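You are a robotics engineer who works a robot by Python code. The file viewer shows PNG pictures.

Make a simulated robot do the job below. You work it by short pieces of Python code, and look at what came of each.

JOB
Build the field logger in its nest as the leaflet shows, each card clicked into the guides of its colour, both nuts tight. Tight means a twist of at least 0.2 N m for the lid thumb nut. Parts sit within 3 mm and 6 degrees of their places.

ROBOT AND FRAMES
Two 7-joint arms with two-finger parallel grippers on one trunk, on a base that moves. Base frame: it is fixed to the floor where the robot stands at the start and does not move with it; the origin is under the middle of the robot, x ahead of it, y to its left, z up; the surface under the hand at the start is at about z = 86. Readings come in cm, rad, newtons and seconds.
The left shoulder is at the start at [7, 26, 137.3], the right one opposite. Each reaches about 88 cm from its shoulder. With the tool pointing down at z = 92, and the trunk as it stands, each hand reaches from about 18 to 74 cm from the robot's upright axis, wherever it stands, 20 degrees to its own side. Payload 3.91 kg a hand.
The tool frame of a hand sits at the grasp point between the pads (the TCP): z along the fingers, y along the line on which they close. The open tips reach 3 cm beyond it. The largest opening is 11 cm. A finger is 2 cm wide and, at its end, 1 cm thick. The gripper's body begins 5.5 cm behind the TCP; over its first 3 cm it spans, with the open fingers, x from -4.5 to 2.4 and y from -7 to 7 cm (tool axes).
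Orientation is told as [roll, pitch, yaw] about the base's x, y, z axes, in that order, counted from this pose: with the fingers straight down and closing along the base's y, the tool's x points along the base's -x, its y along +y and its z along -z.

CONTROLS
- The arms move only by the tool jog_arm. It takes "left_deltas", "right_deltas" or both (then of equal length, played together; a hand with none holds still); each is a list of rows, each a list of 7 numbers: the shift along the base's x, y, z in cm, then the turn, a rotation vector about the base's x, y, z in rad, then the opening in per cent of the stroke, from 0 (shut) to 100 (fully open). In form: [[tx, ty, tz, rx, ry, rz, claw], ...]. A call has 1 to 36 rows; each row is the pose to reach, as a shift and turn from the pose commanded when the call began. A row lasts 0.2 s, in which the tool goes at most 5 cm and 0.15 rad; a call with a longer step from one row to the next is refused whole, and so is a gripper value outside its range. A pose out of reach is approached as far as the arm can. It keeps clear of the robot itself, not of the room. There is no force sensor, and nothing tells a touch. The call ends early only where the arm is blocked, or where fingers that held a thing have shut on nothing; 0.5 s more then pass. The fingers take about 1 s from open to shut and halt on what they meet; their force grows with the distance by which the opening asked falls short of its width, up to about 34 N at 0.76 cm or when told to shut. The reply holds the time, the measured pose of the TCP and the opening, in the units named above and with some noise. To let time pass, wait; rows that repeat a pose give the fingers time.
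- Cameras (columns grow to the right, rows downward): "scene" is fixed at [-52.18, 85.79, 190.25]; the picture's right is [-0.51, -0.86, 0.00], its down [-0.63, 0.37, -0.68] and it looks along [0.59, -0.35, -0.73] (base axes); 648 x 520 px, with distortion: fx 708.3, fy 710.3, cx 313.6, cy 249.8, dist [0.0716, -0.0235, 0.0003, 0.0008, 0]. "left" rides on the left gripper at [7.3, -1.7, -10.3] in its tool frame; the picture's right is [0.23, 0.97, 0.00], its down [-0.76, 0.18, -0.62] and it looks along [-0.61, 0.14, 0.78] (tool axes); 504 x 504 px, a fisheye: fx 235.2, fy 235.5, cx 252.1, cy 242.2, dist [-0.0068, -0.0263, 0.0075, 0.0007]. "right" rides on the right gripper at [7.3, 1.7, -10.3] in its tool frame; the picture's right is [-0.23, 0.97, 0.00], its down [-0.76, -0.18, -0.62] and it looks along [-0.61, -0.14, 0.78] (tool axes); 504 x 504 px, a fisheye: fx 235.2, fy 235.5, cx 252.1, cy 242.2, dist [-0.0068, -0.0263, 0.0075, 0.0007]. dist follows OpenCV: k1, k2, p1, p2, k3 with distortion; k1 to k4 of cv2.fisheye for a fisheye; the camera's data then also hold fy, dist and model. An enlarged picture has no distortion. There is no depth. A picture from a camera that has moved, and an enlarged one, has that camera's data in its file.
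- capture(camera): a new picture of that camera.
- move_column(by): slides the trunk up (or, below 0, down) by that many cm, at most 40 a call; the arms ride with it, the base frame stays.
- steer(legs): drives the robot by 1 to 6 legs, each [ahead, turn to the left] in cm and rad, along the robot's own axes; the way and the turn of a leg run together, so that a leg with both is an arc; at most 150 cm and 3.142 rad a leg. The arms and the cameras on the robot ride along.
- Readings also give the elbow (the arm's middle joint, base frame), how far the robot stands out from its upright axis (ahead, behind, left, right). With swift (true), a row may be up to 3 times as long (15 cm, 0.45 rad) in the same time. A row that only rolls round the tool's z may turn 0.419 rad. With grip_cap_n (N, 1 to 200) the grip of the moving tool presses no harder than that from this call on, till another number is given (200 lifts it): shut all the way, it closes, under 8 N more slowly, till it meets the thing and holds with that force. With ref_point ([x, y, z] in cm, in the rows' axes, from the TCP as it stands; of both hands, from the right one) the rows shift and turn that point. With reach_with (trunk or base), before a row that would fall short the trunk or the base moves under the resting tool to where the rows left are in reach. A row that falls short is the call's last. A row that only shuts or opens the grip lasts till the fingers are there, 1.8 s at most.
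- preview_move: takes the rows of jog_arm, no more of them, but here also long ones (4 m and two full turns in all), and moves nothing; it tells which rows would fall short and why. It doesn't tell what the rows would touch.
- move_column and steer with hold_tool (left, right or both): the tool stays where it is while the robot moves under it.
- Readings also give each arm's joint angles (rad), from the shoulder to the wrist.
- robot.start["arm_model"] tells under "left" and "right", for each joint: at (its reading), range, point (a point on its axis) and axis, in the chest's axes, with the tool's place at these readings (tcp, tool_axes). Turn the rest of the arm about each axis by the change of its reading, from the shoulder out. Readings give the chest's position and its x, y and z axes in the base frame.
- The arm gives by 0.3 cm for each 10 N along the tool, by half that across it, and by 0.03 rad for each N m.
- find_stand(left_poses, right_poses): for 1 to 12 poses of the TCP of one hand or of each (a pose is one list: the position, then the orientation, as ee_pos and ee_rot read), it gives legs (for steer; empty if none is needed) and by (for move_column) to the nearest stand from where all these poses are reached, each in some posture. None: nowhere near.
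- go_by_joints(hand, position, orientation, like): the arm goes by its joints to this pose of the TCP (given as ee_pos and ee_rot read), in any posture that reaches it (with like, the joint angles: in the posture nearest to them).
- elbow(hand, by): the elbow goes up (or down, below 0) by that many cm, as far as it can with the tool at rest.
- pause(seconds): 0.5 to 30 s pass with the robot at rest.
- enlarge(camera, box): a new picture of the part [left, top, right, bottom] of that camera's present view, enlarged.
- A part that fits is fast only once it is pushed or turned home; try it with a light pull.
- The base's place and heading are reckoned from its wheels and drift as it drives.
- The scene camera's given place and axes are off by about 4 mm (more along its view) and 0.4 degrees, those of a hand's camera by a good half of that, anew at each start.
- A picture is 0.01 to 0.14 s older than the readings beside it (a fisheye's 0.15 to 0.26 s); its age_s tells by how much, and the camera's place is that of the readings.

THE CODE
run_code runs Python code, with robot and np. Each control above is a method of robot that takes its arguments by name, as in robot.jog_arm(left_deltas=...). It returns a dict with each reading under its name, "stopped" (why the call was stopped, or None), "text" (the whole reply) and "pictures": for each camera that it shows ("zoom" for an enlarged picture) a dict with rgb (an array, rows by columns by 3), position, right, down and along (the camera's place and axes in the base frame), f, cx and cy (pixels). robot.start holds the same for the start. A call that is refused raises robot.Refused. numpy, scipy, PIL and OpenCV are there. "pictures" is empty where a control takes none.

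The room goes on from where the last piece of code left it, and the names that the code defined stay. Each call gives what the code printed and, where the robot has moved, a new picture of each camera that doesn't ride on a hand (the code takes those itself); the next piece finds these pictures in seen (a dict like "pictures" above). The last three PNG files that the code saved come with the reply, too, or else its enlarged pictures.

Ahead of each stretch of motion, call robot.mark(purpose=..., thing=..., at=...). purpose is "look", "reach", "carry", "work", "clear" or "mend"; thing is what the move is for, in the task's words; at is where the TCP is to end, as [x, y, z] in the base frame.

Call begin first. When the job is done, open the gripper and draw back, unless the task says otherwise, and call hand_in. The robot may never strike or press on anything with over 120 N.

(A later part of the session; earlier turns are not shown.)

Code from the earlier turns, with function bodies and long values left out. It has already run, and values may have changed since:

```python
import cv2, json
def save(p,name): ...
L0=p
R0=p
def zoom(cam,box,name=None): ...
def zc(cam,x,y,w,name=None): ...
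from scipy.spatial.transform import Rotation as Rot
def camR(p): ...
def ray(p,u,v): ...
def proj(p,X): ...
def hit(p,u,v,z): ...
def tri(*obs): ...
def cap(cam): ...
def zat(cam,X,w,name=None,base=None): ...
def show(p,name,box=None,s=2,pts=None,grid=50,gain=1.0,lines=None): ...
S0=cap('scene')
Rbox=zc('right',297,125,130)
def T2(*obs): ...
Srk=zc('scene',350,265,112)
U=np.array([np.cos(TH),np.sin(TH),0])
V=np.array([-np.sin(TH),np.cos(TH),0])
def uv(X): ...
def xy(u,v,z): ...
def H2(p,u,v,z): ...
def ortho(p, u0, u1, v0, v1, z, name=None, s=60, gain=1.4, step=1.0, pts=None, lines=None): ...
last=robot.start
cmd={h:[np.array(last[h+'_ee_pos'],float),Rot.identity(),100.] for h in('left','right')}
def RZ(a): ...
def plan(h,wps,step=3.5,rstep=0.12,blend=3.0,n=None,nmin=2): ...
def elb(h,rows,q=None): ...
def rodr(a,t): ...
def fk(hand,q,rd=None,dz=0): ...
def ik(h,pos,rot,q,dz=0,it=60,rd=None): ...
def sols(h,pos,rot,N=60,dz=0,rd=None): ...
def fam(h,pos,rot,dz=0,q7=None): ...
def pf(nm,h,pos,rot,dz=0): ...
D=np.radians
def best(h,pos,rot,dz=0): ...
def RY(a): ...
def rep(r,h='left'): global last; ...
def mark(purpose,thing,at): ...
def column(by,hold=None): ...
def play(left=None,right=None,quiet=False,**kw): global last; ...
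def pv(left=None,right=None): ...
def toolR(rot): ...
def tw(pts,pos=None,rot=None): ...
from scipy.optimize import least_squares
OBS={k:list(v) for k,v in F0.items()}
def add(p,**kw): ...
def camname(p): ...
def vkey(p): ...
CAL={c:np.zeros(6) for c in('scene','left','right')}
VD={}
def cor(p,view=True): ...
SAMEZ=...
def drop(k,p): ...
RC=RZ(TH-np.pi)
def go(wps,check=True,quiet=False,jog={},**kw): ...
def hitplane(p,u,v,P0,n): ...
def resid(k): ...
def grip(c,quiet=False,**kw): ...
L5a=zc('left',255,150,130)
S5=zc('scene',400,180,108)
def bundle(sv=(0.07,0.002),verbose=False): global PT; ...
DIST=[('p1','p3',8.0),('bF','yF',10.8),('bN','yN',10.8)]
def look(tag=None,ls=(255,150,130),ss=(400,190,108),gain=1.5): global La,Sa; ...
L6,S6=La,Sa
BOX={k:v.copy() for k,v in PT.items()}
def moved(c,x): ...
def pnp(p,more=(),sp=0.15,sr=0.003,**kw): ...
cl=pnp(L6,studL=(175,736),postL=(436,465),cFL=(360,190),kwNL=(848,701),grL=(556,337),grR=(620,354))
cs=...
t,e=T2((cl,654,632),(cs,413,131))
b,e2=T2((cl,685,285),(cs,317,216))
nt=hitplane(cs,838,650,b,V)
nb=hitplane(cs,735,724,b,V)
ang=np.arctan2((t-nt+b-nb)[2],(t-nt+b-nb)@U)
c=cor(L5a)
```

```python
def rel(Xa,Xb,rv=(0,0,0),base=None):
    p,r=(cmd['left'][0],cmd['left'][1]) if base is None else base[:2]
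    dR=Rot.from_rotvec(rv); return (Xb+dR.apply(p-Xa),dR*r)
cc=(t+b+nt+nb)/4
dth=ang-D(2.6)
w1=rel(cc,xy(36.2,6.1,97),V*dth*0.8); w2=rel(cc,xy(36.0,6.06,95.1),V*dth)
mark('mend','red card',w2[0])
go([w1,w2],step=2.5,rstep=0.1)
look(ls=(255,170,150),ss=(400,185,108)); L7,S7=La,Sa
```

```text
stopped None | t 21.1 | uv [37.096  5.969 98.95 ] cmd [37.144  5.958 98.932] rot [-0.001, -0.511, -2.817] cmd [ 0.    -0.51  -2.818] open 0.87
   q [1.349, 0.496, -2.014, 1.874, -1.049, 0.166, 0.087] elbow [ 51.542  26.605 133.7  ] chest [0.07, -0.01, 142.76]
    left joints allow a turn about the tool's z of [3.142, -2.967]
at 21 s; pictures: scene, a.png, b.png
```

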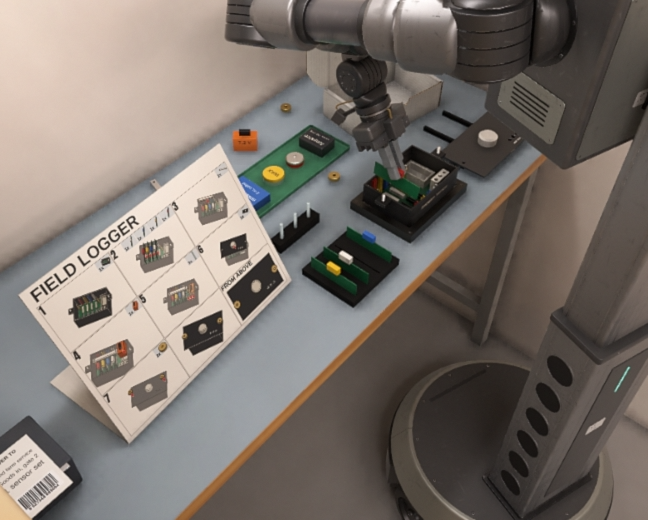

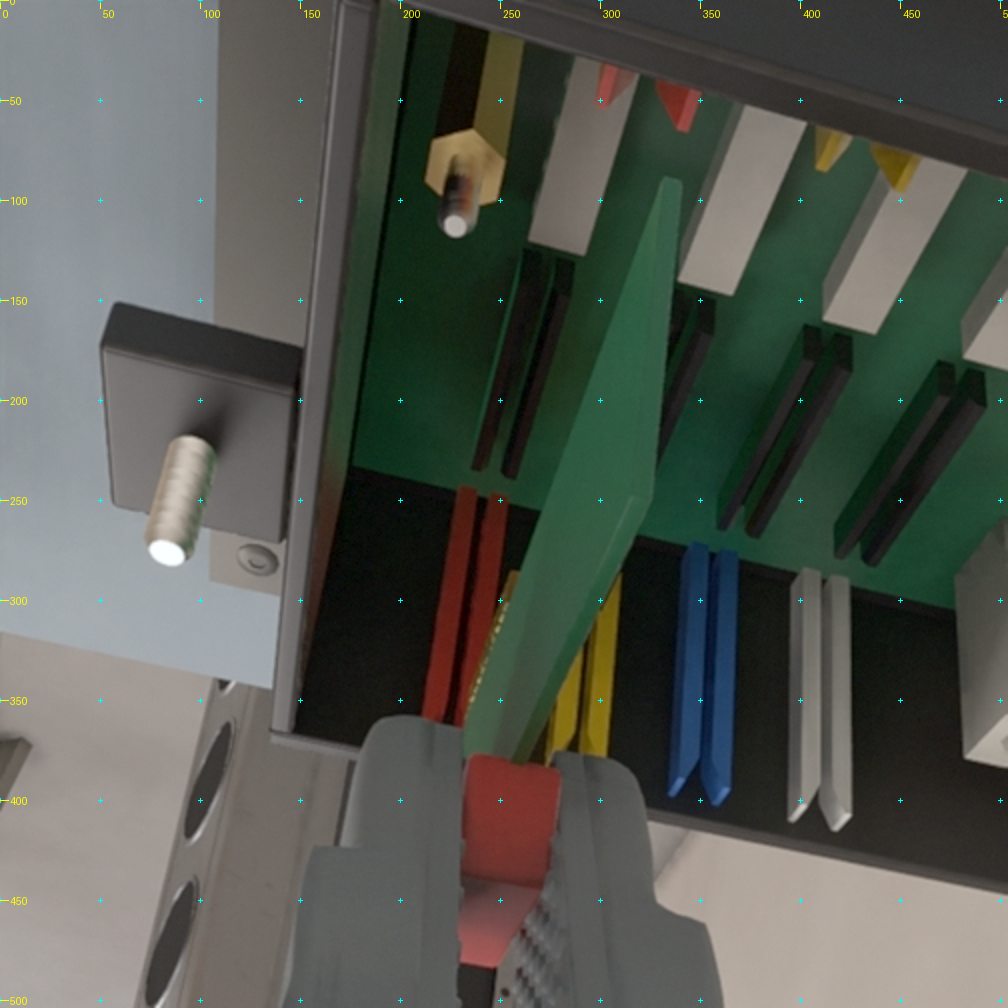

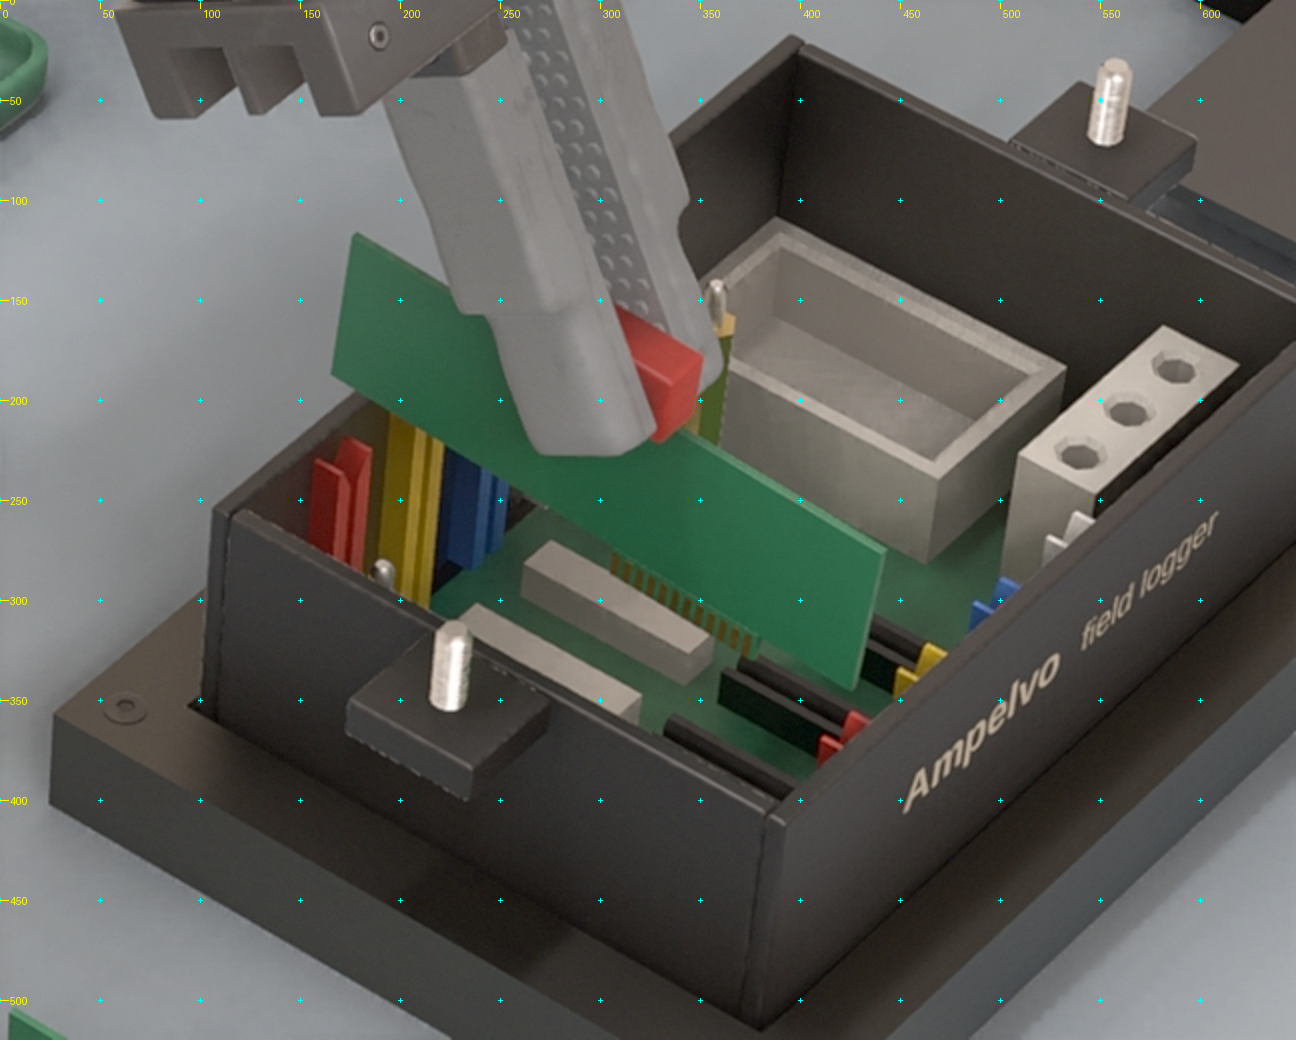

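```python
SREF=cor(S5)
def gray(p): return cv2.GaussianBlur(np.sqrt(np.asarray(p['rgb']).astype(np.float32).mean(2)),(0,0),0.7)
def match(ga,a,gb,b,r=14,s=8):
    ai=np.round(a).astype(int); bi=np.round(b).astype(int)
    if min(ai)<r or min(bi)<r+s or ai[0]+r>=ga.shape[1] or ai[1]+r>=ga.shape[0] or bi[0]+r+s>=gb.shape[1] or bi[1]+r+s>=gb.shape[0]: return None,0
    M=cv2.matchTemplate(gb[bi[1]-r-s:bi[1]+r+s+1,bi[0]-r-s:bi[0]+r+s+1],ga[ai[1]-r:ai[1]+r+1,ai[0]-r:ai[0]+r+1],cv2.TM_CCOEFF_NORMED)
    y,x=np.unravel_index(M.argmax(),M.shape)
    if x in(0,2*s) or y in(0,2*s): return None,0
    dx=.5*(M[y,x-1]-M[y,x+1])/(M[y,x-1]-2*M[y,x]+M[y,x+1]); dy=.5*(M[y-1,x]-M[y+1,x])/(M[y-1,x]-2*M[y,x]+M[y+1,x])
    return bi+[x-s+dx,y-s+dy]+(a-ai),M.max()
def spnp(S,keys=('studL','studR','h1','h3','cNL','cFL','crNL','crNR','blFR')):
    c=cor(S); ga,gb=gray(SREF),gray(S); kw={}
    for k in keys:
        m,sc=match(ga,proj(SREF,BOX[k])[0],gb,proj(c,BOX[k])[0])
        if sc>0.93: kw[k]=m
    ctr=xy(35.96,0.5,92)
    def mv(x):
        q=dict(c); Rz=RZ(-x[2]); q['position']=Rz.apply(c['position']-ctr-U*x[0]-V*x[1])+ctr
        for a in('right','down','along'): q[a]=Rz.apply(c[a])
        return q
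    f=lambda x:np.r_[(proj(mv(x),[BOX[k] for k in kw])-np.array(list(kw.values()))).ravel()/0.2,x/[.2,.2,.01]]
    s=least_squares(f,np.zeros(3),x_scale=[.1,.1,.01]); print('box moved du,dv,dyaw',s.x,list(kw),'rms px',np.sqrt((s.fun[:-3]**2).mean())*.2)
    global BOXD; BOXD=s.x
    return mv(s.x)
cs=spnp(S7)
cl=pnp(L7,studL=(167,552),postL=(456,226),cNL=(271,741),grL=(605,107),grR=(683,132),sNL=(257,560))
def card(cl,cs,lt,lb,st,sb,snt,snb):
    global t,b,nt,nb,cc,ang
    t,e=T2((cl,*lt),(cs,*st)); b,e2=T2((cl,*lb),(cs,*sb)); m=(t+b)/2
    nt=hitplane(cs,*snt,m,V); nb=hitplane(cs,*snb,m,V); cc=(t+b+nt+nb)/4
    ang=np.arctan2((t-nt+b-nb)[2],(t-nt+b-nb)@U)
    print('far top',uv(t),e,'far bottom',uv(b),e2,'\nnear top',uv(nt),'near bottom',uv(nb),'tilt',np.degrees(ang),'centre',uv(cc))
card(cl,cs,(642,497),(673,179),(357,234),(333,373),(884,549),(853,688))
```

```text
box moved du,dv,dyaw [ 0.06  -0.021  0.   ] ['studL', 'studR', 'h1', 'h3', 'cFL', 'crNL', 'crNR', 'blFR'] rms px 0.07351174229691086
pnp left shift uv [-0.109  0.006  0.496] rot [ -3.332 -16.883  -4.536] res [-3.3  4.2 -1.1  1.  -1.6 -1.9 -0.9  2.5  3.5 -1.5  3.6 -7.4]
far top [41.383  5.962 97.21 ] [0.07 0.07] far bottom [41.63   5.972 93.989] [0.065 0.065] 
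near top [30.568  5.967 96.444] near bottom [30.767  5.967 93.232] tilt 4.019151677561123 centre [36.087  5.967 95.219]
at 21 s; pictures: none, as the robot has not moved
```

```python
L7b=zc('left',350,190,150); show(L7b,'a.png',gain=1.5,pts=None)
cl=pnp(L7,studL=(167,552),postL=(456,226),cNL=(271,741),grL=(605,107),grR=(683,132))
card(cl,cs,(642,497),(673,179),(357,234),(333,373),(884,549),(853,688))
show(cor(L7),'b.png',gain=1.6,pts=[BOX[k] for k in('studL','postL','cNL','grL','grR','sNL')])
```

```text
pnp left shift uv [-0.018 -0.042  0.39 ] rot [-0.711 -7.517 -6.124] res [-3.   3.  -0.8  0.1  0.  -5.9 -0.8  2.5  3.9 -1.4]
far top [41.405  5.94  97.177] [0.062 0.062] far bottom [41.639  5.966 93.977] [0.06 0.06] 
near top [30.576  5.953 96.43 ] near bottom [30.775  5.953 93.217] tilt 3.9729744357854653 centre [36.099  5.953 95.2  ]
at 21 s; pictures: a.png, b.png
```

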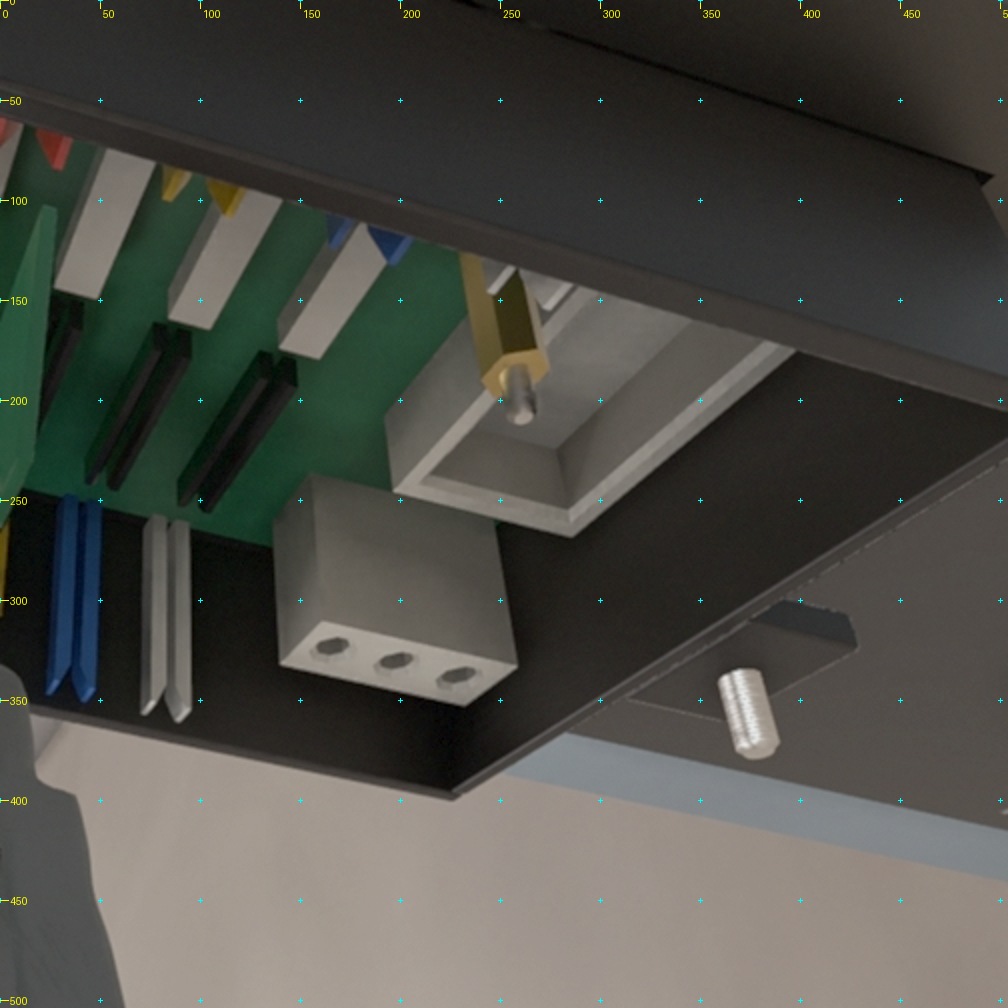

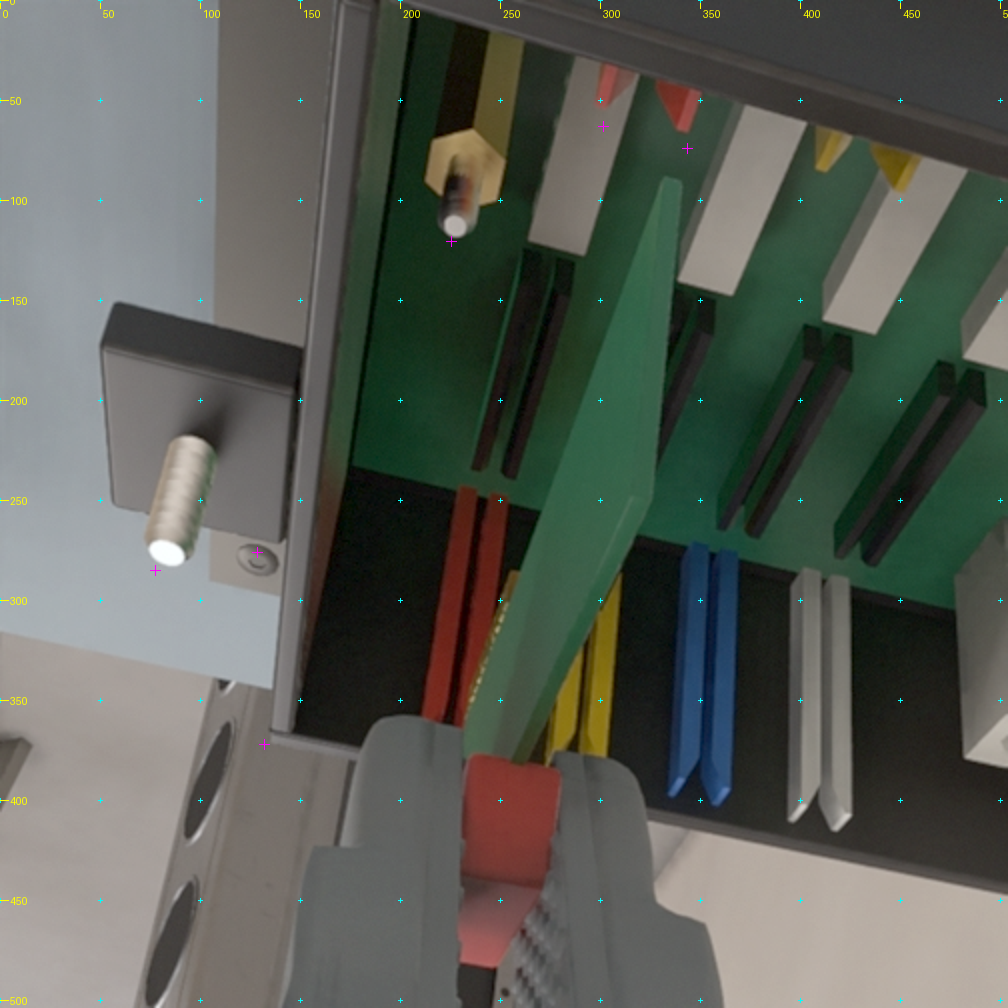

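```python
L7c=zc('left',255,170,150); print(L7c['position'],L7['position'],cv2.phaseCorrelate(L7c['rgb'][:300,:200,1].astype(np.float32),L7['rgb'][:300,:200,1].astype(np.float32)))
add(L7,studL=(167,552),postL=(456,226),cNL=(271,741),grL=(605,107),grR=(683,132),kwNL=(964,358))
add(L7b,studR=(758,745),postR=(523,418),h1=(331,647),h2=(395,661),h3=(459,677),blFL=(323,621),blFR=(518,667),blNL=(280,665),blNR=(466,706),crNL=(392,489),crNR=(573,537),cNR=(455,801),kwNL=(279,348))
add(L6,studL=(175,736),postL=(436,465),cFL=(360,190),kwNL=(848,701),grL=(556,337),grR=(620,354))
bundle(sv=(0.12,0.003),verbose=True)
```

```text
[ 43.67  22.73 104.34] [ 43.67  22.73 104.34] ((0.00754782105302354, 0.009867753361703535), 0.9535616636276245)
rms(sig) 1.140086793970546 bad [('studL', 'left', 5, 3.1), ('studR', 'left', 7, 5.3), ('rT', 'scene', 0, 3.0)]
scene [-0.332 -0.082  0.41 ] [-2.641  0.179  0.328]
left [-0.08  -0.207  0.173] [-0.058 -1.958 -2.287]
right [-0.172  0.05  -0.192] [-3.716  2.196  3.436]
[-52.18  85.79 190.25] [-0.03  -0.007  0.009] [-0.485  0.033  0.06 ]
[ 24.08   5.1  132.92] [-0.062  0.018 -0.017] [-2.09   1.235  1.932]
[ 28.44  50.41 126.7 ] [ 0.016 -0.096 -0.011] [-0.845 -0.239 -0.284]
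[ 36.37  34.12 115.4 ] [ 0.079 -0.119  0.169] [-3.063 -0.747 -1.743]
[ 29.89  39.46 130.33] [-0.012 -0.022 -0.061] [ 0.693  0.531 -0.333]
[ 30.79  35.52 106.48] [-0.001  0.111  0.022] [-1.575 -0.647 -2.305]
[ 38.59  21.26 110.61] [-0.026  0.022 -0.048] [-4.613  0.178  1.999]
[ 43.67  22.73 104.34] [-0.048  0.396 -0.217] [9.433 3.521 0.626]
[ 38.45  21.16 112.34] [-0.026 -0.26   0.207] [ 0.733 -2.682  1.746]
[ 30.59  35.32 103.48] [-0.011 -0.107 -0.046] [-0.794 -1.017 -0.993]
studL [35.82 10.19 94.24]; studR [35.83 -9.21 94.23]; postL [39.11  7.57 91.96]; postR [39.12 -2.08 91.96]; h1 [32.24 -3.46 91.1 ]; h2 [32.24 -4.96 91.1 ]; h3 [32.24 -6.46 91.09]; sNL [28.91  9.9  88.1 ]; sNR [28.98 -8.94 88.1 ]; sFL [42.72  9.9  88.09]; sFR [42.77 -8.91 88.1 ]; cNL [29.9   8.95 92.67]; cNR [29.91 -7.96 92.67]; cFL [41.77  8.97 92.67]; cFR [41.75 -7.94 92.67]; bN [27.35 18.55 90.19]; bF [38.28 18.57 90.19]; rN [27.33 22.15 90.19]; rF [38.28 22.18 90.19]; wN [27.33 25.75 90.2 ]; wF [38.28 25.77 90.19]; yN [27.33 29.35 90.18]; yF [38.28 29.37 90.19]; bT [32.81 18.6  91.44]; rT [32.76 22.12 91.45]; wT [32.83 25.77 91.45]; yT [32.83 29.37 91.44]; p1 [47.29 20.   91.92]; p2 [47.28 24.   91.93]; p3 [47.28 28.   91.93]; n1 [52.09  5.92 87.24]; crNL [34.84 -3.3  89.14]; crNR [34.81 -7.28 89.14]; blFL [33.03 -2.77 91.12]; blFR [33.02 -7.24 91.11]; blNL [31.43 -2.76 91.11]; blNR [31.4  -7.25 91.12]; kwNL [36.19 -0.1  87.87]; crFL [41.18 -3.28 89.13]; crFR [41.11 -7.22 89.13]; fa [ 38.77  17.38 101.93]; grL [40.86  6.44 92.23]; grR [40.88  5.67 92.26]; c5t [41.26  6.14 97.37]; c5b [41.28  6.15 94.17]
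at 21 s; pictures: 117_zoom.png
```

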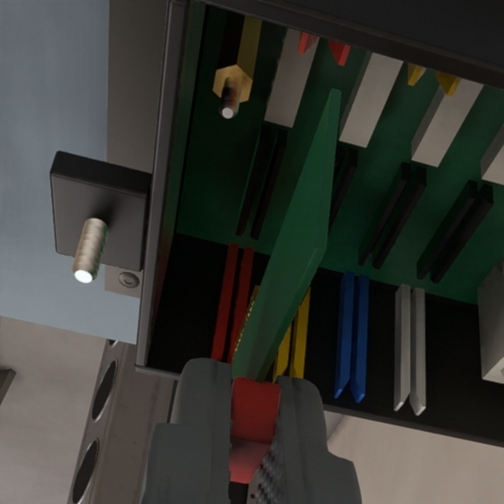

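```python
drop('studR',L7b); drop('rT',Srk)
bundle(sv=(0.2,0.006),verbose=True)
BOX={k:v.copy() for k,v in PT.items()}; SREF=cor(S5)
BC=np.mean([BOX[k] for k in('cNL','cNR','cFL','cFR')],0); print('box centre',uv(BC))
cs=spnp(S7); cl=cor(L7)
card(cl,cs,(642,497),(673,179),(357,234),(333,373),(884,549),(853,688))
card(cor(L6),spnp(S6),(654,632),(685,285),(413,131),(317,216),(838,650),(735,724))
card(cor(L5a),cor(S5),(639,421),(610,350),(356,287),(343,432),(892,576),(872,721))
c=cor(L5a)
for a in((400,258),(700,337),(1000,417)): print('far wall',uv(H2(c,*a,BC[2]-.05)))
```

```text
rms(sig) 0.989210947352543 bad [('studL', 'left', 5, 3.1)]
scene [-0.253 -0.102  0.426] [-1.868 -0.16  -0.144]
left [-0.092 -0.19   0.146] [ 0.472 -0.763 -2.154]
right [-0.129  0.029 -0.17 ] [-2.198  1.522  1.615]
[-52.18  85.79 190.25] [-0.063 -0.025  0.027] [-1.372 -0.117 -0.106]
[ 24.08   5.1  132.92] [-0.129  0.029 -0.042] [-4.945  3.424  3.635]
[ 28.44  50.41 126.7 ] [ 0.025 -0.14  -0.03 ] [-2.629 -0.39  -1.352]
[ 36.37  34.12 115.4 ] [ 0.091 -0.166  0.165] [-4.308 -1.445 -2.933]
[ 29.89  39.46 130.33] [-0.034 -0.026 -0.081] [-0.599  1.075 -0.676]
[ 30.79  35.52 106.48] [0.02  0.097 0.017] [-2.008 -1.588 -3.718]
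[ 38.59  21.26 110.61] [-0.048 -0.033 -0.052] [-5.875  0.811  1.576]
[ 43.67  22.73 104.34] [-0.105  0.565 -0.2  ] [19.132  5.042  1.918]
[ 38.45  21.16 112.34] [-0.059 -0.324  0.269] [ 0.678 -2.636  3.309]
[ 30.59  35.32 103.48] [ 0.017 -0.163 -0.051] [-3.332 -2.587 -2.972]
studL [35.86 10.2  94.28]; studR [35.88 -9.19 94.27]; postL [39.15  7.59 91.99]; postR [39.17 -2.08 91.99]; h1 [32.29 -3.46 91.1 ]; h2 [32.3  -4.96 91.1 ]; h3 [32.3  -6.46 91.1 ]; sNL [28.96  9.89 88.12]; sNR [29.04 -8.94 88.12]; sFL [42.75  9.91 88.11]; sFR [42.82 -8.89 88.12]; cNL [29.94  8.95 92.68]; cNR [29.97 -7.96 92.69]; cFL [41.81  8.98 92.68]; cFR [41.81 -7.93 92.68]; bN [27.38 18.54 90.21]; bF [38.31 18.58 90.21]; rN [27.35 22.15 90.22]; rF [38.31 22.18 90.21]; wN [27.35 25.74 90.22]; wF [38.3  25.78 90.21]; yN [27.35 29.34 90.21]; yF [38.3  29.37 90.21]; bT [32.84 18.6  91.46]; rT [32.76 22.11 91.46]; wT [32.85 25.77 91.47]; yT [32.85 29.36 91.46]; p1 [47.31 20.01 91.95]; p2 [47.3  24.01 91.95]; p3 [47.29 28.01 91.95]; n1 [52.12  5.95 87.27]; crNL [34.9  -3.3  89.14]; crNR [34.87 -7.29 89.14]; blFL [33.09 -2.77 91.12]; blFR [33.08 -7.25 91.12]; blNL [31.48 -2.76 91.12]; blNR [31.46 -7.26 91.12]; kwNL [36.24 -0.1  87.86]; crFL [41.24 -3.27 89.13]; crFR [41.17 -7.22 89.14]; fa [ 38.81  17.39 101.95]; grL [40.9   6.46 92.27]; grR [40.91  5.69 92.31]; c5t [41.3   6.17 97.4 ]; c5b [41.32  6.17 94.19]
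box centre [35.883  0.511 92.682]
box moved du,dv,dyaw [ 0.059 -0.021  0.   ] ['studL', 'studR', 'h1', 'h3', 'cFL', 'crNL', 'crNR', 'blFR'] rms px 0.07457344905711308
far top [41.285  5.966 97.164] [0.097 0.097] far bottom [41.555  5.97  93.906] [0.07 0.07] 
near top [30.498  5.968 96.362] near bottom [30.697  5.968 93.148] tilt 4.122589390271332 centre [36.009  5.968 95.145]
box moved du,dv,dyaw [ 0.06  -0.019  0.   ] ['studL', 'studR', 'h1', 'h3', 'cFL', 'crNL', 'crNR', 'blFR'] rms px 0.08871909842589881
far top [ 40.592   6.146 102.252] [0.076 0.076] far bottom [42.298  6.191 99.625] [0.045 0.045] 
near top [31.279  6.168 96.445] near bottom [33.026  6.168 93.764] tilt 32.12106591566102 centre [36.799  6.168 98.022]
far top [41.299  6.168 97.399] [0.008 0.008] far bottom [41.319  6.174 94.191] [0.005 0.005] 
near top [30.371  6.171 97.339] near bottom [30.346  6.171 94.159] tilt 0.2419744758695744 centre [35.834  6.171 95.772]
far wall [41.432  8.403 92.632]
far wall [41.452  5.065 92.632]
far wall [41.463  1.507 92.632]
at 21 s; pictures: none, as the robot has not moved
```

```python
print([ray(p,u/2,v/2)[1] for p,u,v in OBS['kwNL'] if p is L7 or p is L7b])
print({k:L7[k] for k in('f','cx','cy')},{k:L7b[k] for k in('f','cx','cy')},L7.keys())
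def vkey(p): return p.get('vk') or tuple(np.round(p['position'],2))+tuple(np.round(p['along'],3))
def shifted(S,d):
    q=dict(S); q['vk']=vkey(S); q['position']=S['position']-U*d[0]-V*d[1]; return q
S6s=shifted(S6,(.06,-.02)); S7s=shifted(S7,(.06,-.02))
add(L7,c7t=(642,497),c7b=(673,179)); add(S7s,c7t=(357,234),c7b=(333,373))
add(L6,c6t=(654,632),c6b=(685,285)); add(S6s,c6t=(413,131),c6b=(317,216))
def bundle2(sv=(0.2,0.006),si=(0.03,0.03,0.03,0.01)):
    names=[k for k in OBS if len(OBS[k])>=2]; cams=list(CAL); views=[]; rows=[]
    for i,k in enumerate(names):
        for p,u,v in OBS[k]:
            vk=vkey(p)
            if vk not in views: views.append(vk)
            o,d=ray(p,(u+.5)/2-.5,(v+.5)/2-.5); Rm=camR(p); dc=Rm.T@d
            e1=np.cross(dc,[0,1,0]); e1/=np.linalg.norm(e1); e2=np.cross(dc,e1)
            rows.append((i,cams.index(camname(p)),views.index(vk),o,Rm,e1,e2,k,dc[2]**1.5/(2*p['f'])))
    I,Cc,Vv=[np.array([r[j] for r in rows]) for j in range(3)]; O,RM,E1,E2=[np.array([r[j] for r in rows]) for j in range(3,7)]
    X0=np.array([PT[k] if k in PT else T2(*[(cor(p),u,v) for p,u,v in OBS[k]])[0] for k in names]); nv=len(views)
    sig=np.hypot(0.015,1.5*np.array([r[8] for r in rows])*np.linalg.norm(X0[I]-O,axis=1))[:,None]
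    sc=np.array([[.4,.4,.8,.007,.007,.007],[.2,.2,.4,.004,.004,.004],[.2,.2,.4,.004,.004,.004]])
    gi=[[names.index(k) for k in g] for g in SAMEZ]; di=[(names.index(a),names.index(b),d) for a,b,d in DIST]
    def f(x,raw=False):
        K=x[-12:].reshape(3,4); x=x[:-12]
        C=x[:18].reshape(3,6); W=x[18:18+6*nv].reshape(nv,6); X=x[18+6*nv:].reshape(-1,3); y=C[Cc]+W[Vv]
        c=np.einsum('nij,ni->nj',RM,X[I]-O)-y[:,:3]; c=Rot.from_rotvec(-y[:,3:]).apply(c); k=K[Cc]
        c=np.c_[c[:,0]*(1+k[:,0])+k[:,1]*c[:,2],c[:,1]*(1+k[:,0]+k[:,3])+k[:,2]*c[:,2],c[:,2]]
        r=np.c_[(c*E1).sum(1),(c*E2).sum(1)]/sig
        if raw: return r
        r=r/(1+(r/2.5)**2)**0.25
        zz=[(X[g,2]-X[g,2].mean())/0.02 for g in gi]
        return np.r_[r.ravel(),(C/sc).ravel(),(W/np.repeat(sv,3)).ravel(),np.concatenate(zz),[(np.linalg.norm(X[a]-X[b])-d)/0.04 for a,b,d in di],(K/si).ravel()]
    s=least_squares(f,np.r_[np.concatenate([CAL[c] for c in cams]),np.concatenate([VD.get(v,np.zeros(6)) for v in views]),X0.ravel(),np.zeros(12)],x_scale='jac',max_nfev=25); x=s.x
    res=np.linalg.norm(f(x,True),axis=1)
    print('cost',s.cost,'rms',np.sqrt((res**2).mean()),'bad',[(rows[i][7],cams[rows[i][1]],rows[i][2],round(float(res[i]),1)) for i in np.where(res>3)[0]])
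    print(x[-12:].reshape(3,4)*1000); print(x[:18+6*nv].reshape(-1,6)*[1,1,1,1000,1000,1000])
bundle2(si=(1e-5,)*4); bundle2()
```

```text
[array([-0.424, -0.517, -0.744]), array([-0.424, -0.516, -0.744])]
{'f': 647.8, 'cx': 241.1, 'cy': 495.7} {'f': 511.7, 'cx': -50.4, 'cy': 424.3} dict_keys(['position', 'right', 'down', 'along', 'f', 'cx', 'cy', 'age_s', 'rgb'])
cost 140.50587634704428 rms 1.0706994350838777 bad [('c7t', 'scene', 0, 4.4)]
[[ 0. -0. -0.  0.]
 [-0.  0.  0. -0.]
 [-0. -0. -0. -0.]]
[[-0.278 -0.124  0.448 -1.894 -0.063 -0.145]
 [-0.087 -0.173  0.132  0.854 -1.082 -2.199]
 [-0.126  0.034 -0.174 -2.207  1.568  1.653]
 [-0.07  -0.031  0.028 -1.392 -0.046 -0.106]
 [-0.126  0.034 -0.044 -4.967  3.528  3.719]
 [ 0.021 -0.138 -0.014 -2.796 -0.143 -1.332]
 [ 0.083 -0.184  0.159 -4.871 -1.139 -2.916]
 [-0.028 -0.025 -0.069 -0.842  1.29  -0.704]
 [ 0.018  0.089  0.01  -2.152 -1.493 -3.821]
 [-0.058 -0.049 -0.059 -6.345  1.029  1.585]
 [-0.157  0.463 -0.191 14.527  7.279  2.812]
 [ 0.018 -0.16   0.257  7.718 -6.669  2.481]
 [ 0.015 -0.168 -0.06  -3.32  -2.586 -3.053]]
cost 132.37781929624535 rms 1.03245758518611 bad [('c7t', 'scene', 0, 4.1), ('c7b', 'scene', 0, 3.0)]
[[ 5.111  1.277 -3.485 -4.22 ]
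 [-5.107  3.252  3.213 -2.35 ]
 [-4.364 -9.014 -7.093  1.277]]
[[-0.209 -0.186  0.107 -0.377  0.412  0.483]
 [-0.077 -0.105  0.237  0.197 -0.561 -1.971]
 [-0.179  0.018  0.006  0.211  0.203  1.415]
 [-0.052 -0.046  0.007 -0.277  0.303  0.355]
 [-0.179  0.018  0.002  0.475  0.456  3.185]
 [ 0.067 -0.057 -0.058 -1.678  1.042 -0.599]
 [ 0.13  -0.168  0.218 -5.082 -2.301 -3.271]
 [-0.029  0.021 -0.082 -0.273  3.495  0.094]
 [ 0.026  0.114  0.005 -0.724 -2.358 -3.808]
 [-0.074 -0.067 -0.049 -7.686  0.722  0.843]
 [-0.192  0.418 -0.175 12.943  7.398  2.846]
 [-0.009 -0.191  0.272  5.792 -6.585  2.456]
 [ 0.004 -0.174 -0.072 -2.851 -2.672 -2.996]]
at 21 s; pictures: none, as the robot has not moved
```

```python
r=robot.pause(seconds=0.5); rep(r)
L8=zc('left',255,170,150); S8=zc('scene',400,185,108)
print(L8['position'],L7['position'],L8['age_s'],L7['age_s'],S8['age_s'],S7['age_s'])
print(cv2.phaseCorrelate(L7['rgb'][:300,:200,1].astype(np.float32),L8['rgb'][:300,:200,1].astype(np.float32)))
for a in ((357,234),(333,373),(884,549),(853,688)):
    a=np.array(a)/2; m,sc=match(gray(S7),a,gray(S8),a,r=8); print(m-a if m is not None else None,sc)
show(L8,'a.png',gain=1.5); show(S8,'b.png',gain=1.5)
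```

```text
stopped None | t 21.6 | uv [37.106  5.965 98.97 ] cmd [37.144  5.958 98.932] rot [-0.001, -0.509, -2.816] cmd [ 0.    -0.51  -2.818] open 0.87
   q [1.351, 0.496, -2.014, 1.874, -1.051, 0.164, 0.089] elbow [ 51.712  26.485 134.2  ] chest [0.04, 0.0, 142.76]
[ 43.49  22.77 104.46] [ 43.67  22.73 104.34] 0.24 0.231 0.077 0.102
((-3.694356643871501, 10.11432208795523), 0.4159429865519206)
[0.768 3.634] 0.9926745
[0.659 3.404] 0.9839526
[1.374 1.872] 0.9259021
[1.561 1.359] 0.9628664
at 22 s; pictures: scene, a.png, b.png
```

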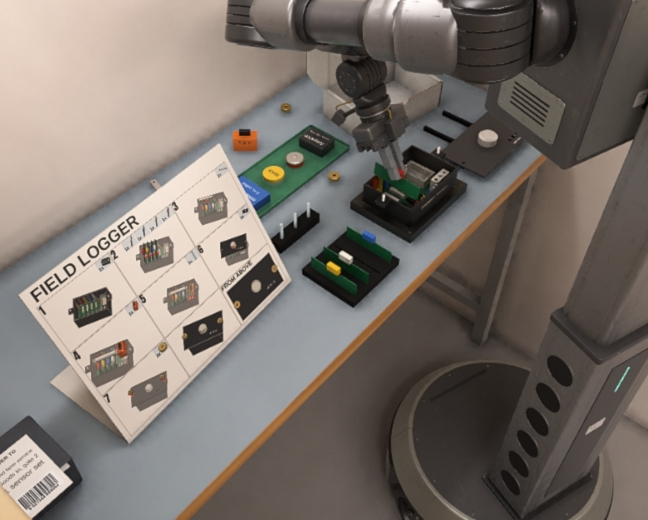

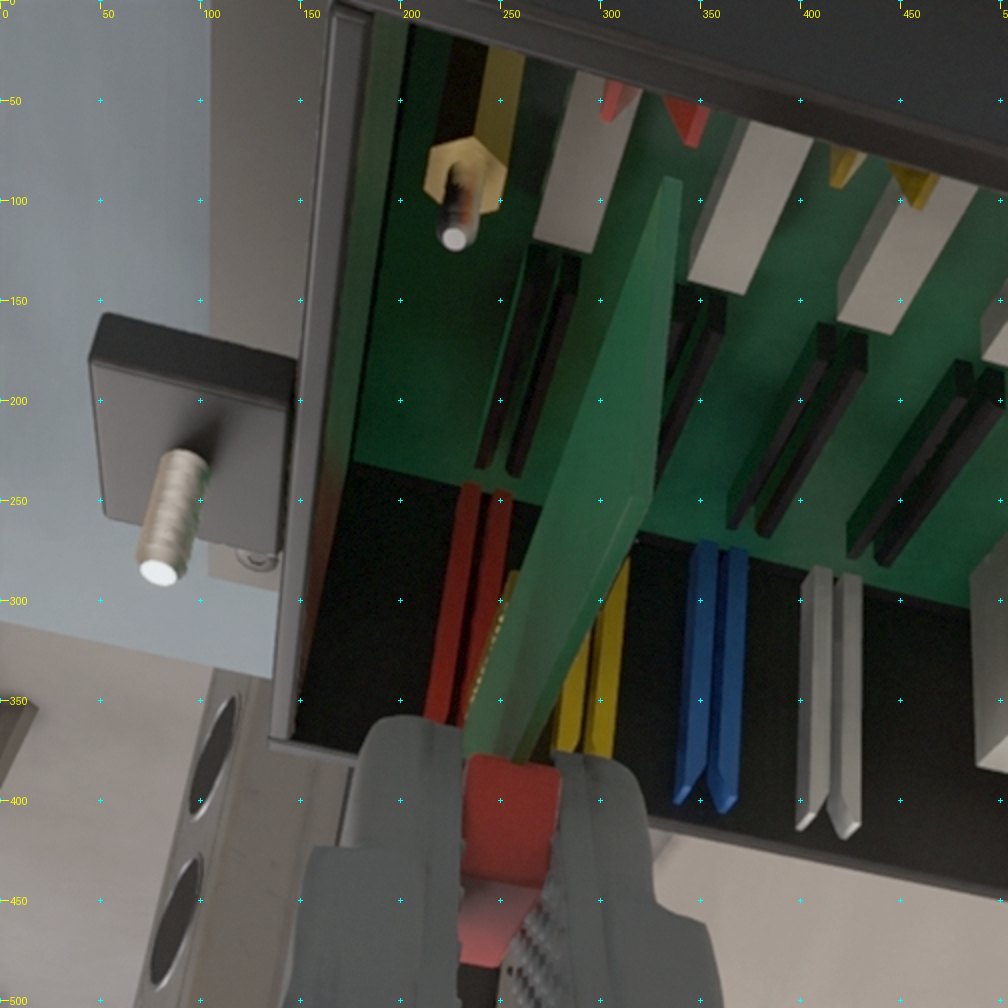

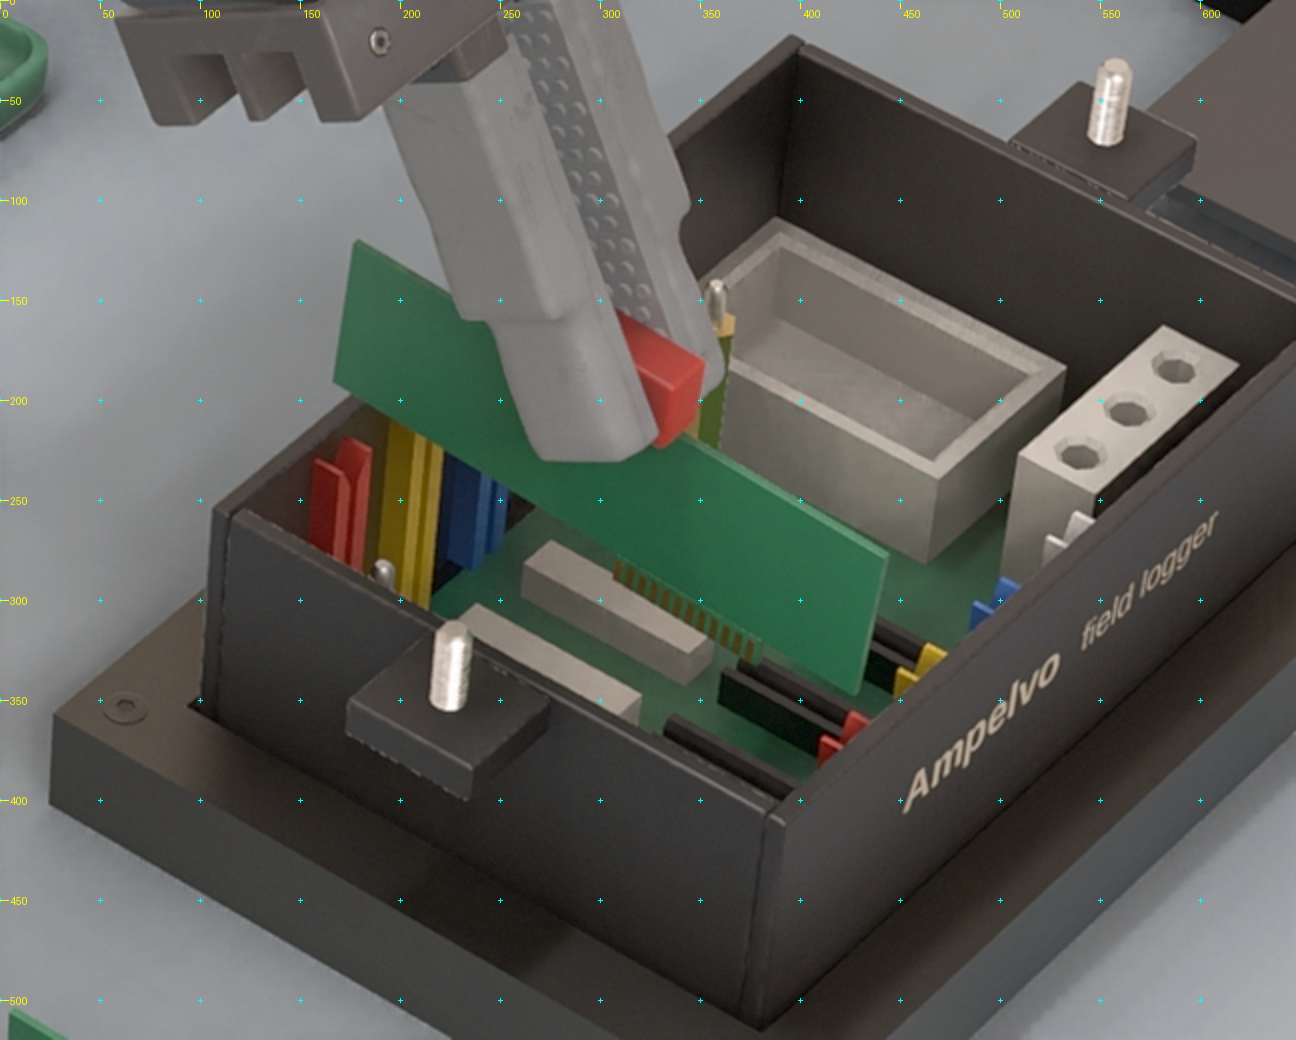

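```python
MT=np.array([7.35,-1.72,-10.3]); MR=Rot.from_rotvec([-0.567,-0.4495,1.2874]).as_matrix()
TIGHT=set()
def own(p):
    q=dict(p); q['cam']='left'
    Rm=Rot.from_matrix([toolR(last['left_ee_rot']),camR(p)@MR.T,toolR(cmd['left'][1])]).mean().as_matrix()
    q['position']=cmd['left'][0]+Rm@MT; q['right'],q['down'],q['along']=(Rm@MR).T; q['vk']=vkey(p); TIGHT.add(q['vk']); q['tcp']=cmd['left'][0].copy(); q['Rt']=Rm
    return q
for k in('fa','c5t','c5b','c6t','c6b','c7t','c7b'): OBS.pop(k,None)
L8=own(L8); L8b=own(zc('left',350,190,150))
def carry_over(pa,pb,keys=None,r=9,s=14,thr=0.85):
    """find the points clicked in pa again in the like picture pb"""
    ga,gb=gray(pa),gray(pb); out={}
    for k,o in OBS.items():
        for p,u,v in o:
            if p is pa and (keys is None or k in keys):
                a=(np.array([u,v])+.5)/2-.5; m,sc=match(ga,a,gb,a,r=r,s=s)
                if sc>thr: out[k]=tuple((m+.5)*2-.5)
    return out
k1=carry_over(L7,L8); k2=carry_over(L7b,L8b); print(list(k1),list(k2))
add(L8,**k1); add(L8b,**k2); S8s=shifted(S8,(.06,-.02))
add(L8,c8t=(642,497),c8b=(673,179)); add(S8s,c8t=(358.5,241),c8b=(335,379))
def bundle(verbose=False):
    global PT,BOX,SREF,BC
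    names=[k for k in OBS if len(OBS[k])>=2]; cams=list(CAL); views=[]; rows=[]
    for i,k in enumerate(names):
        for p,u,v in OBS[k]:
            vk=vkey(p)
            if vk not in views: views.append(vk)
            o,d=ray(p,(u+.5)/2-.5,(v+.5)/2-.5); Rm=camR(p); dc=Rm.T@d
            e1=np.cross(dc,[0,1,0]); e1/=np.linalg.norm(e1); e2=np.cross(dc,e1)
            rows.append((i,cams.index(camname(p)),views.index(vk),o,Rm,e1,e2,k,dc[2]**1.5/(2*p['f'])))
    I,Cc,Vv=[np.array([r[j] for r in rows]) for j in range(3)]; O,RM,E1,E2=[np.array([r[j] for r in rows]) for j in range(3,7)]
    X0=np.array([PT[k] if k in PT else T2(*[(cor(p),u,v) for p,u,v in OBS[k]])[0] for k in names]); nv=len(views)
    sig=np.hypot(0.015,1.5*np.array([r[8] for r in rows])*np.linalg.norm(X0[I]-O,axis=1))[:,None]
    sc=np.array([[.4,.4,.8,.007,.007,.007],[.2,.2,.4,.004,.004,.004],[.2,.2,.4,.004,.004,.004]])
    sv=np.array([np.repeat((.04,.002) if v in TIGHT else (.001,1e-5) if v==vkey(S0) else (.08,.002) if v in(vkey(L0),vkey(R0)) else (.3,.008),3) for v in views])
    gi=[[names.index(k) for k in g] for g in SAMEZ]; di=[(names.index(a),names.index(b),d) for a,b,d in DIST]
    def f(x,raw=False):
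        C=x[:18].reshape(3,6); W=x[18:18+6*nv].reshape(nv,6); X=x[18+6*nv:].reshape(-1,3); y=C[Cc]+W[Vv]
        c=np.einsum('nij,ni->nj',RM,X[I]-O)-y[:,:3]; c=Rot.from_rotvec(-y[:,3:]).apply(c)
        r=np.c_[(c*E1).sum(1),(c*E2).sum(1)]/sig
        if raw: return r
        r=r/(1+(r/2.5)**2)**0.25
        zz=[(X[g,2]-X[g,2].mean())/0.02 for g in gi]
        return np.r_[r.ravel(),(C/sc).ravel(),(W/sv).ravel(),np.concatenate(zz),[(np.linalg.norm(X[a]-X[b])-d)/0.04 for a,b,d in di]]
    x=least_squares(f,np.r_[np.concatenate([CAL[c] for c in cams]),np.concatenate([VD.get(v,np.zeros(6)) for v in views]),X0.ravel()],x_scale='jac',max_nfev=25).x
    for i,c in enumerate(cams): CAL[c]=x[6*i:6*i+6]
    for i,vk in enumerate(views): VD[vk]=x[18+6*i:24+6*i]
    PT=dict(zip(names,x[18+6*nv:].reshape(-1,3)))
    res=np.linalg.norm(f(x,True),axis=1)
    print('rms(sig)',np.sqrt((res**2).mean()),'bad',[(rows[i][7],cams[rows[i][1]],rows[i][2],round(float(res[i]),1)) for i in np.where(res>3)[0]])
    for c in cams: print(c,CAL[c][:3],CAL[c][3:]*1000)
    BOX={k:v.copy() for k,v in PT.items()}; SREF=cor(S5); BC=np.mean([BOX[k] for k in('cNL','cNR','cFL','cFR')],0); print('box centre',uv(BC))
    if verbose:
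        for vk in views:
            if vk in TIGHT: print(np.array(vk[:3]),VD[vk][:3],VD[vk][3:]*1000)
        print('; '.join('%s %s'%(k,np.round(uv(PT[k]),2)) for k in names))
bundle(True)
cs=spnp(S8); card(cor(L8),cs,(642,497),(673,179),(358.5,241),(335,379),(886.7,552.7),(856,692))
```

```text
['studL', 'postL', 'cNL', 'grL', 'grR'] ['postR', 'h1', 'h2', 'h3', 'cNR', 'crNL', 'crNR', 'blFL', 'blFR', 'blNL', 'blNR', 'kwNL']
rms(sig) 0.9585056828863951 bad [('studL', 'left', 5, 3.1), ('blFL', 'left', 2, 3.0)]
scene [-0.347 -0.148  0.58 ] [-3.031 -0.29  -0.665]
left [-0.095 -0.242  0.133] [-1.352 -0.966 -2.481]
right [-0.132  0.145 -0.165] [-4.765  3.17   3.219]
box centre [35.951  0.513 92.707]
[ 43.49  22.77 104.46] [-0.004 -0.008  0.004] [-0.849 -0.87   0.504]
studL [35.92 10.2  94.31]; studR [35.95 -9.17 94.31]; postL [39.21  7.59 92.02]; postR [39.23 -2.08 92.03]; h1 [32.37 -3.45 91.13]; h2 [32.38 -4.95 91.13]; h3 [32.37 -6.46 91.13]; sNL [29.02  9.89 88.15]; sNR [29.12 -8.93 88.15]; sFL [42.81  9.91 88.14]; sFR [42.89 -8.88 88.15]; cNL [30.01  8.94 92.7 ]; cNR [30.05 -7.96 92.71]; cFL [41.86  8.98 92.71]; cFR [41.88 -7.92 92.7 ]; bN [27.45 18.53 90.24]; bF [38.36 18.57 90.24]; rN [27.42 22.14 90.25]; rF [38.36 22.17 90.24]; wN [27.41 25.73 90.26]; wF [38.35 25.76 90.24]; yN [27.41 29.33 90.24]; yF [38.35 29.36 90.24]; bT [32.9  18.59 91.49]; rT [32.82 22.09 91.49]; wT [32.91 25.76 91.49]; yT [32.91 29.35 91.48]; p1 [47.37 20.   91.97]; p2 [47.35 24.   91.97]; p3 [47.35 28.   91.97]; n1 [52.18  5.95 87.3 ]; crNL [34.97 -3.28 89.16]; crNR [34.95 -7.31 89.16]; blFL [33.15 -2.76 91.15]; blFR [33.15 -7.24 91.15]; blNL [31.55 -2.75 91.15]; blNR [31.54 -7.26 91.15]; kwNL [36.31 -0.11 87.87]; crFL [41.31 -3.27 89.15]; crFR [41.24 -7.21 89.16]; grL [40.95  6.47 92.31]; grR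 [40.97  5.69 92.35]; c8t [41.38  5.98 96.94]; c8b [41.6   6.01 93.78]
box moved du,dv,dyaw [ 0.059 -0.021  0.   ] ['studL', 'studR', 'h1', 'h3', 'cFL', 'crNL', 'crNR', 'blFR'] rms px 0.07117591879865348
far top [41.385  5.979 96.939] [0.001 0.001] far bottom [41.605  6.009 93.782] [0.007 0.007] 
near top [30.496  5.994 96.364] near bottom [30.686  5.994 93.151] tilt 3.164767450893386 centre [36.043  5.994 95.059]
at 22 s; pictures: 122_zoom.png
```

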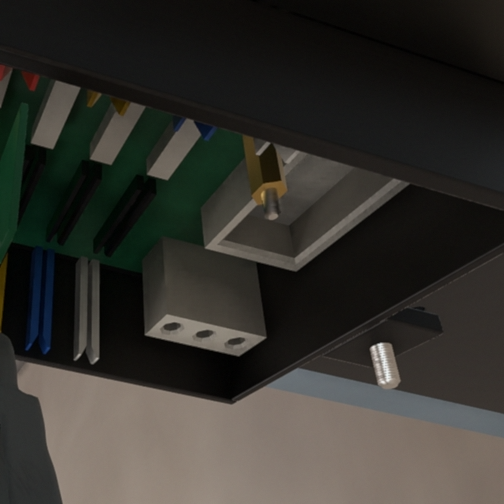

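```python
def settle():
    global last
    last=robot.pause(seconds=0.5); print('at',uv(last['left_ee_pos']),'cmd',uv(cmd['left'][0]),'open',last['left_opening'],'rot',last['left_ee_rot'])
def look(ls=(255,150,130),ss=(400,190,108),gain=1.5,wait=True):
    global La,Sa
    if wait: settle()
    La=own(zc('left',*ls)); Sa=zc('scene',*ss); show(La,'a.png',gain=gain); show(Sa,'b.png',gain=gain)
w=[rel(nb,xy(30.62,6.07,92.5)),rel(nb,xy(30.43,6.07,92.35)),rel(nb,xy(30.45,6.07,91.7),V*ang)]
mark('mend','red card',w[-1][0])
go(w,step=0.3,rstep=0.03,blend=0.05)
look(ls=(255,170,150),ss=(400,185,108))
```

```text
stopped None | t 23.7 | uv [37.283  6.054 97.01 ] cmd [37.217  6.034 97.116] rot [0.003, -0.564, -2.819] cmd [ 0.    -0.566 -2.818] open 0.87
   q [1.309, 0.483, -2.026, 1.784, -1.037, 0.22, 0.014] elbow [ 50.968  26.091 132.62 ] chest [0.03, 0.02, 142.76]
    left joints allow a turn about the tool's z of [3.142, -2.967]
at [37.289  6.041 97.02 ] cmd [37.217  6.034 97.116] open 0.87 rot [0.003, -0.564, -2.819]
at 24 s; pictures: scene, a.png, b.png
```

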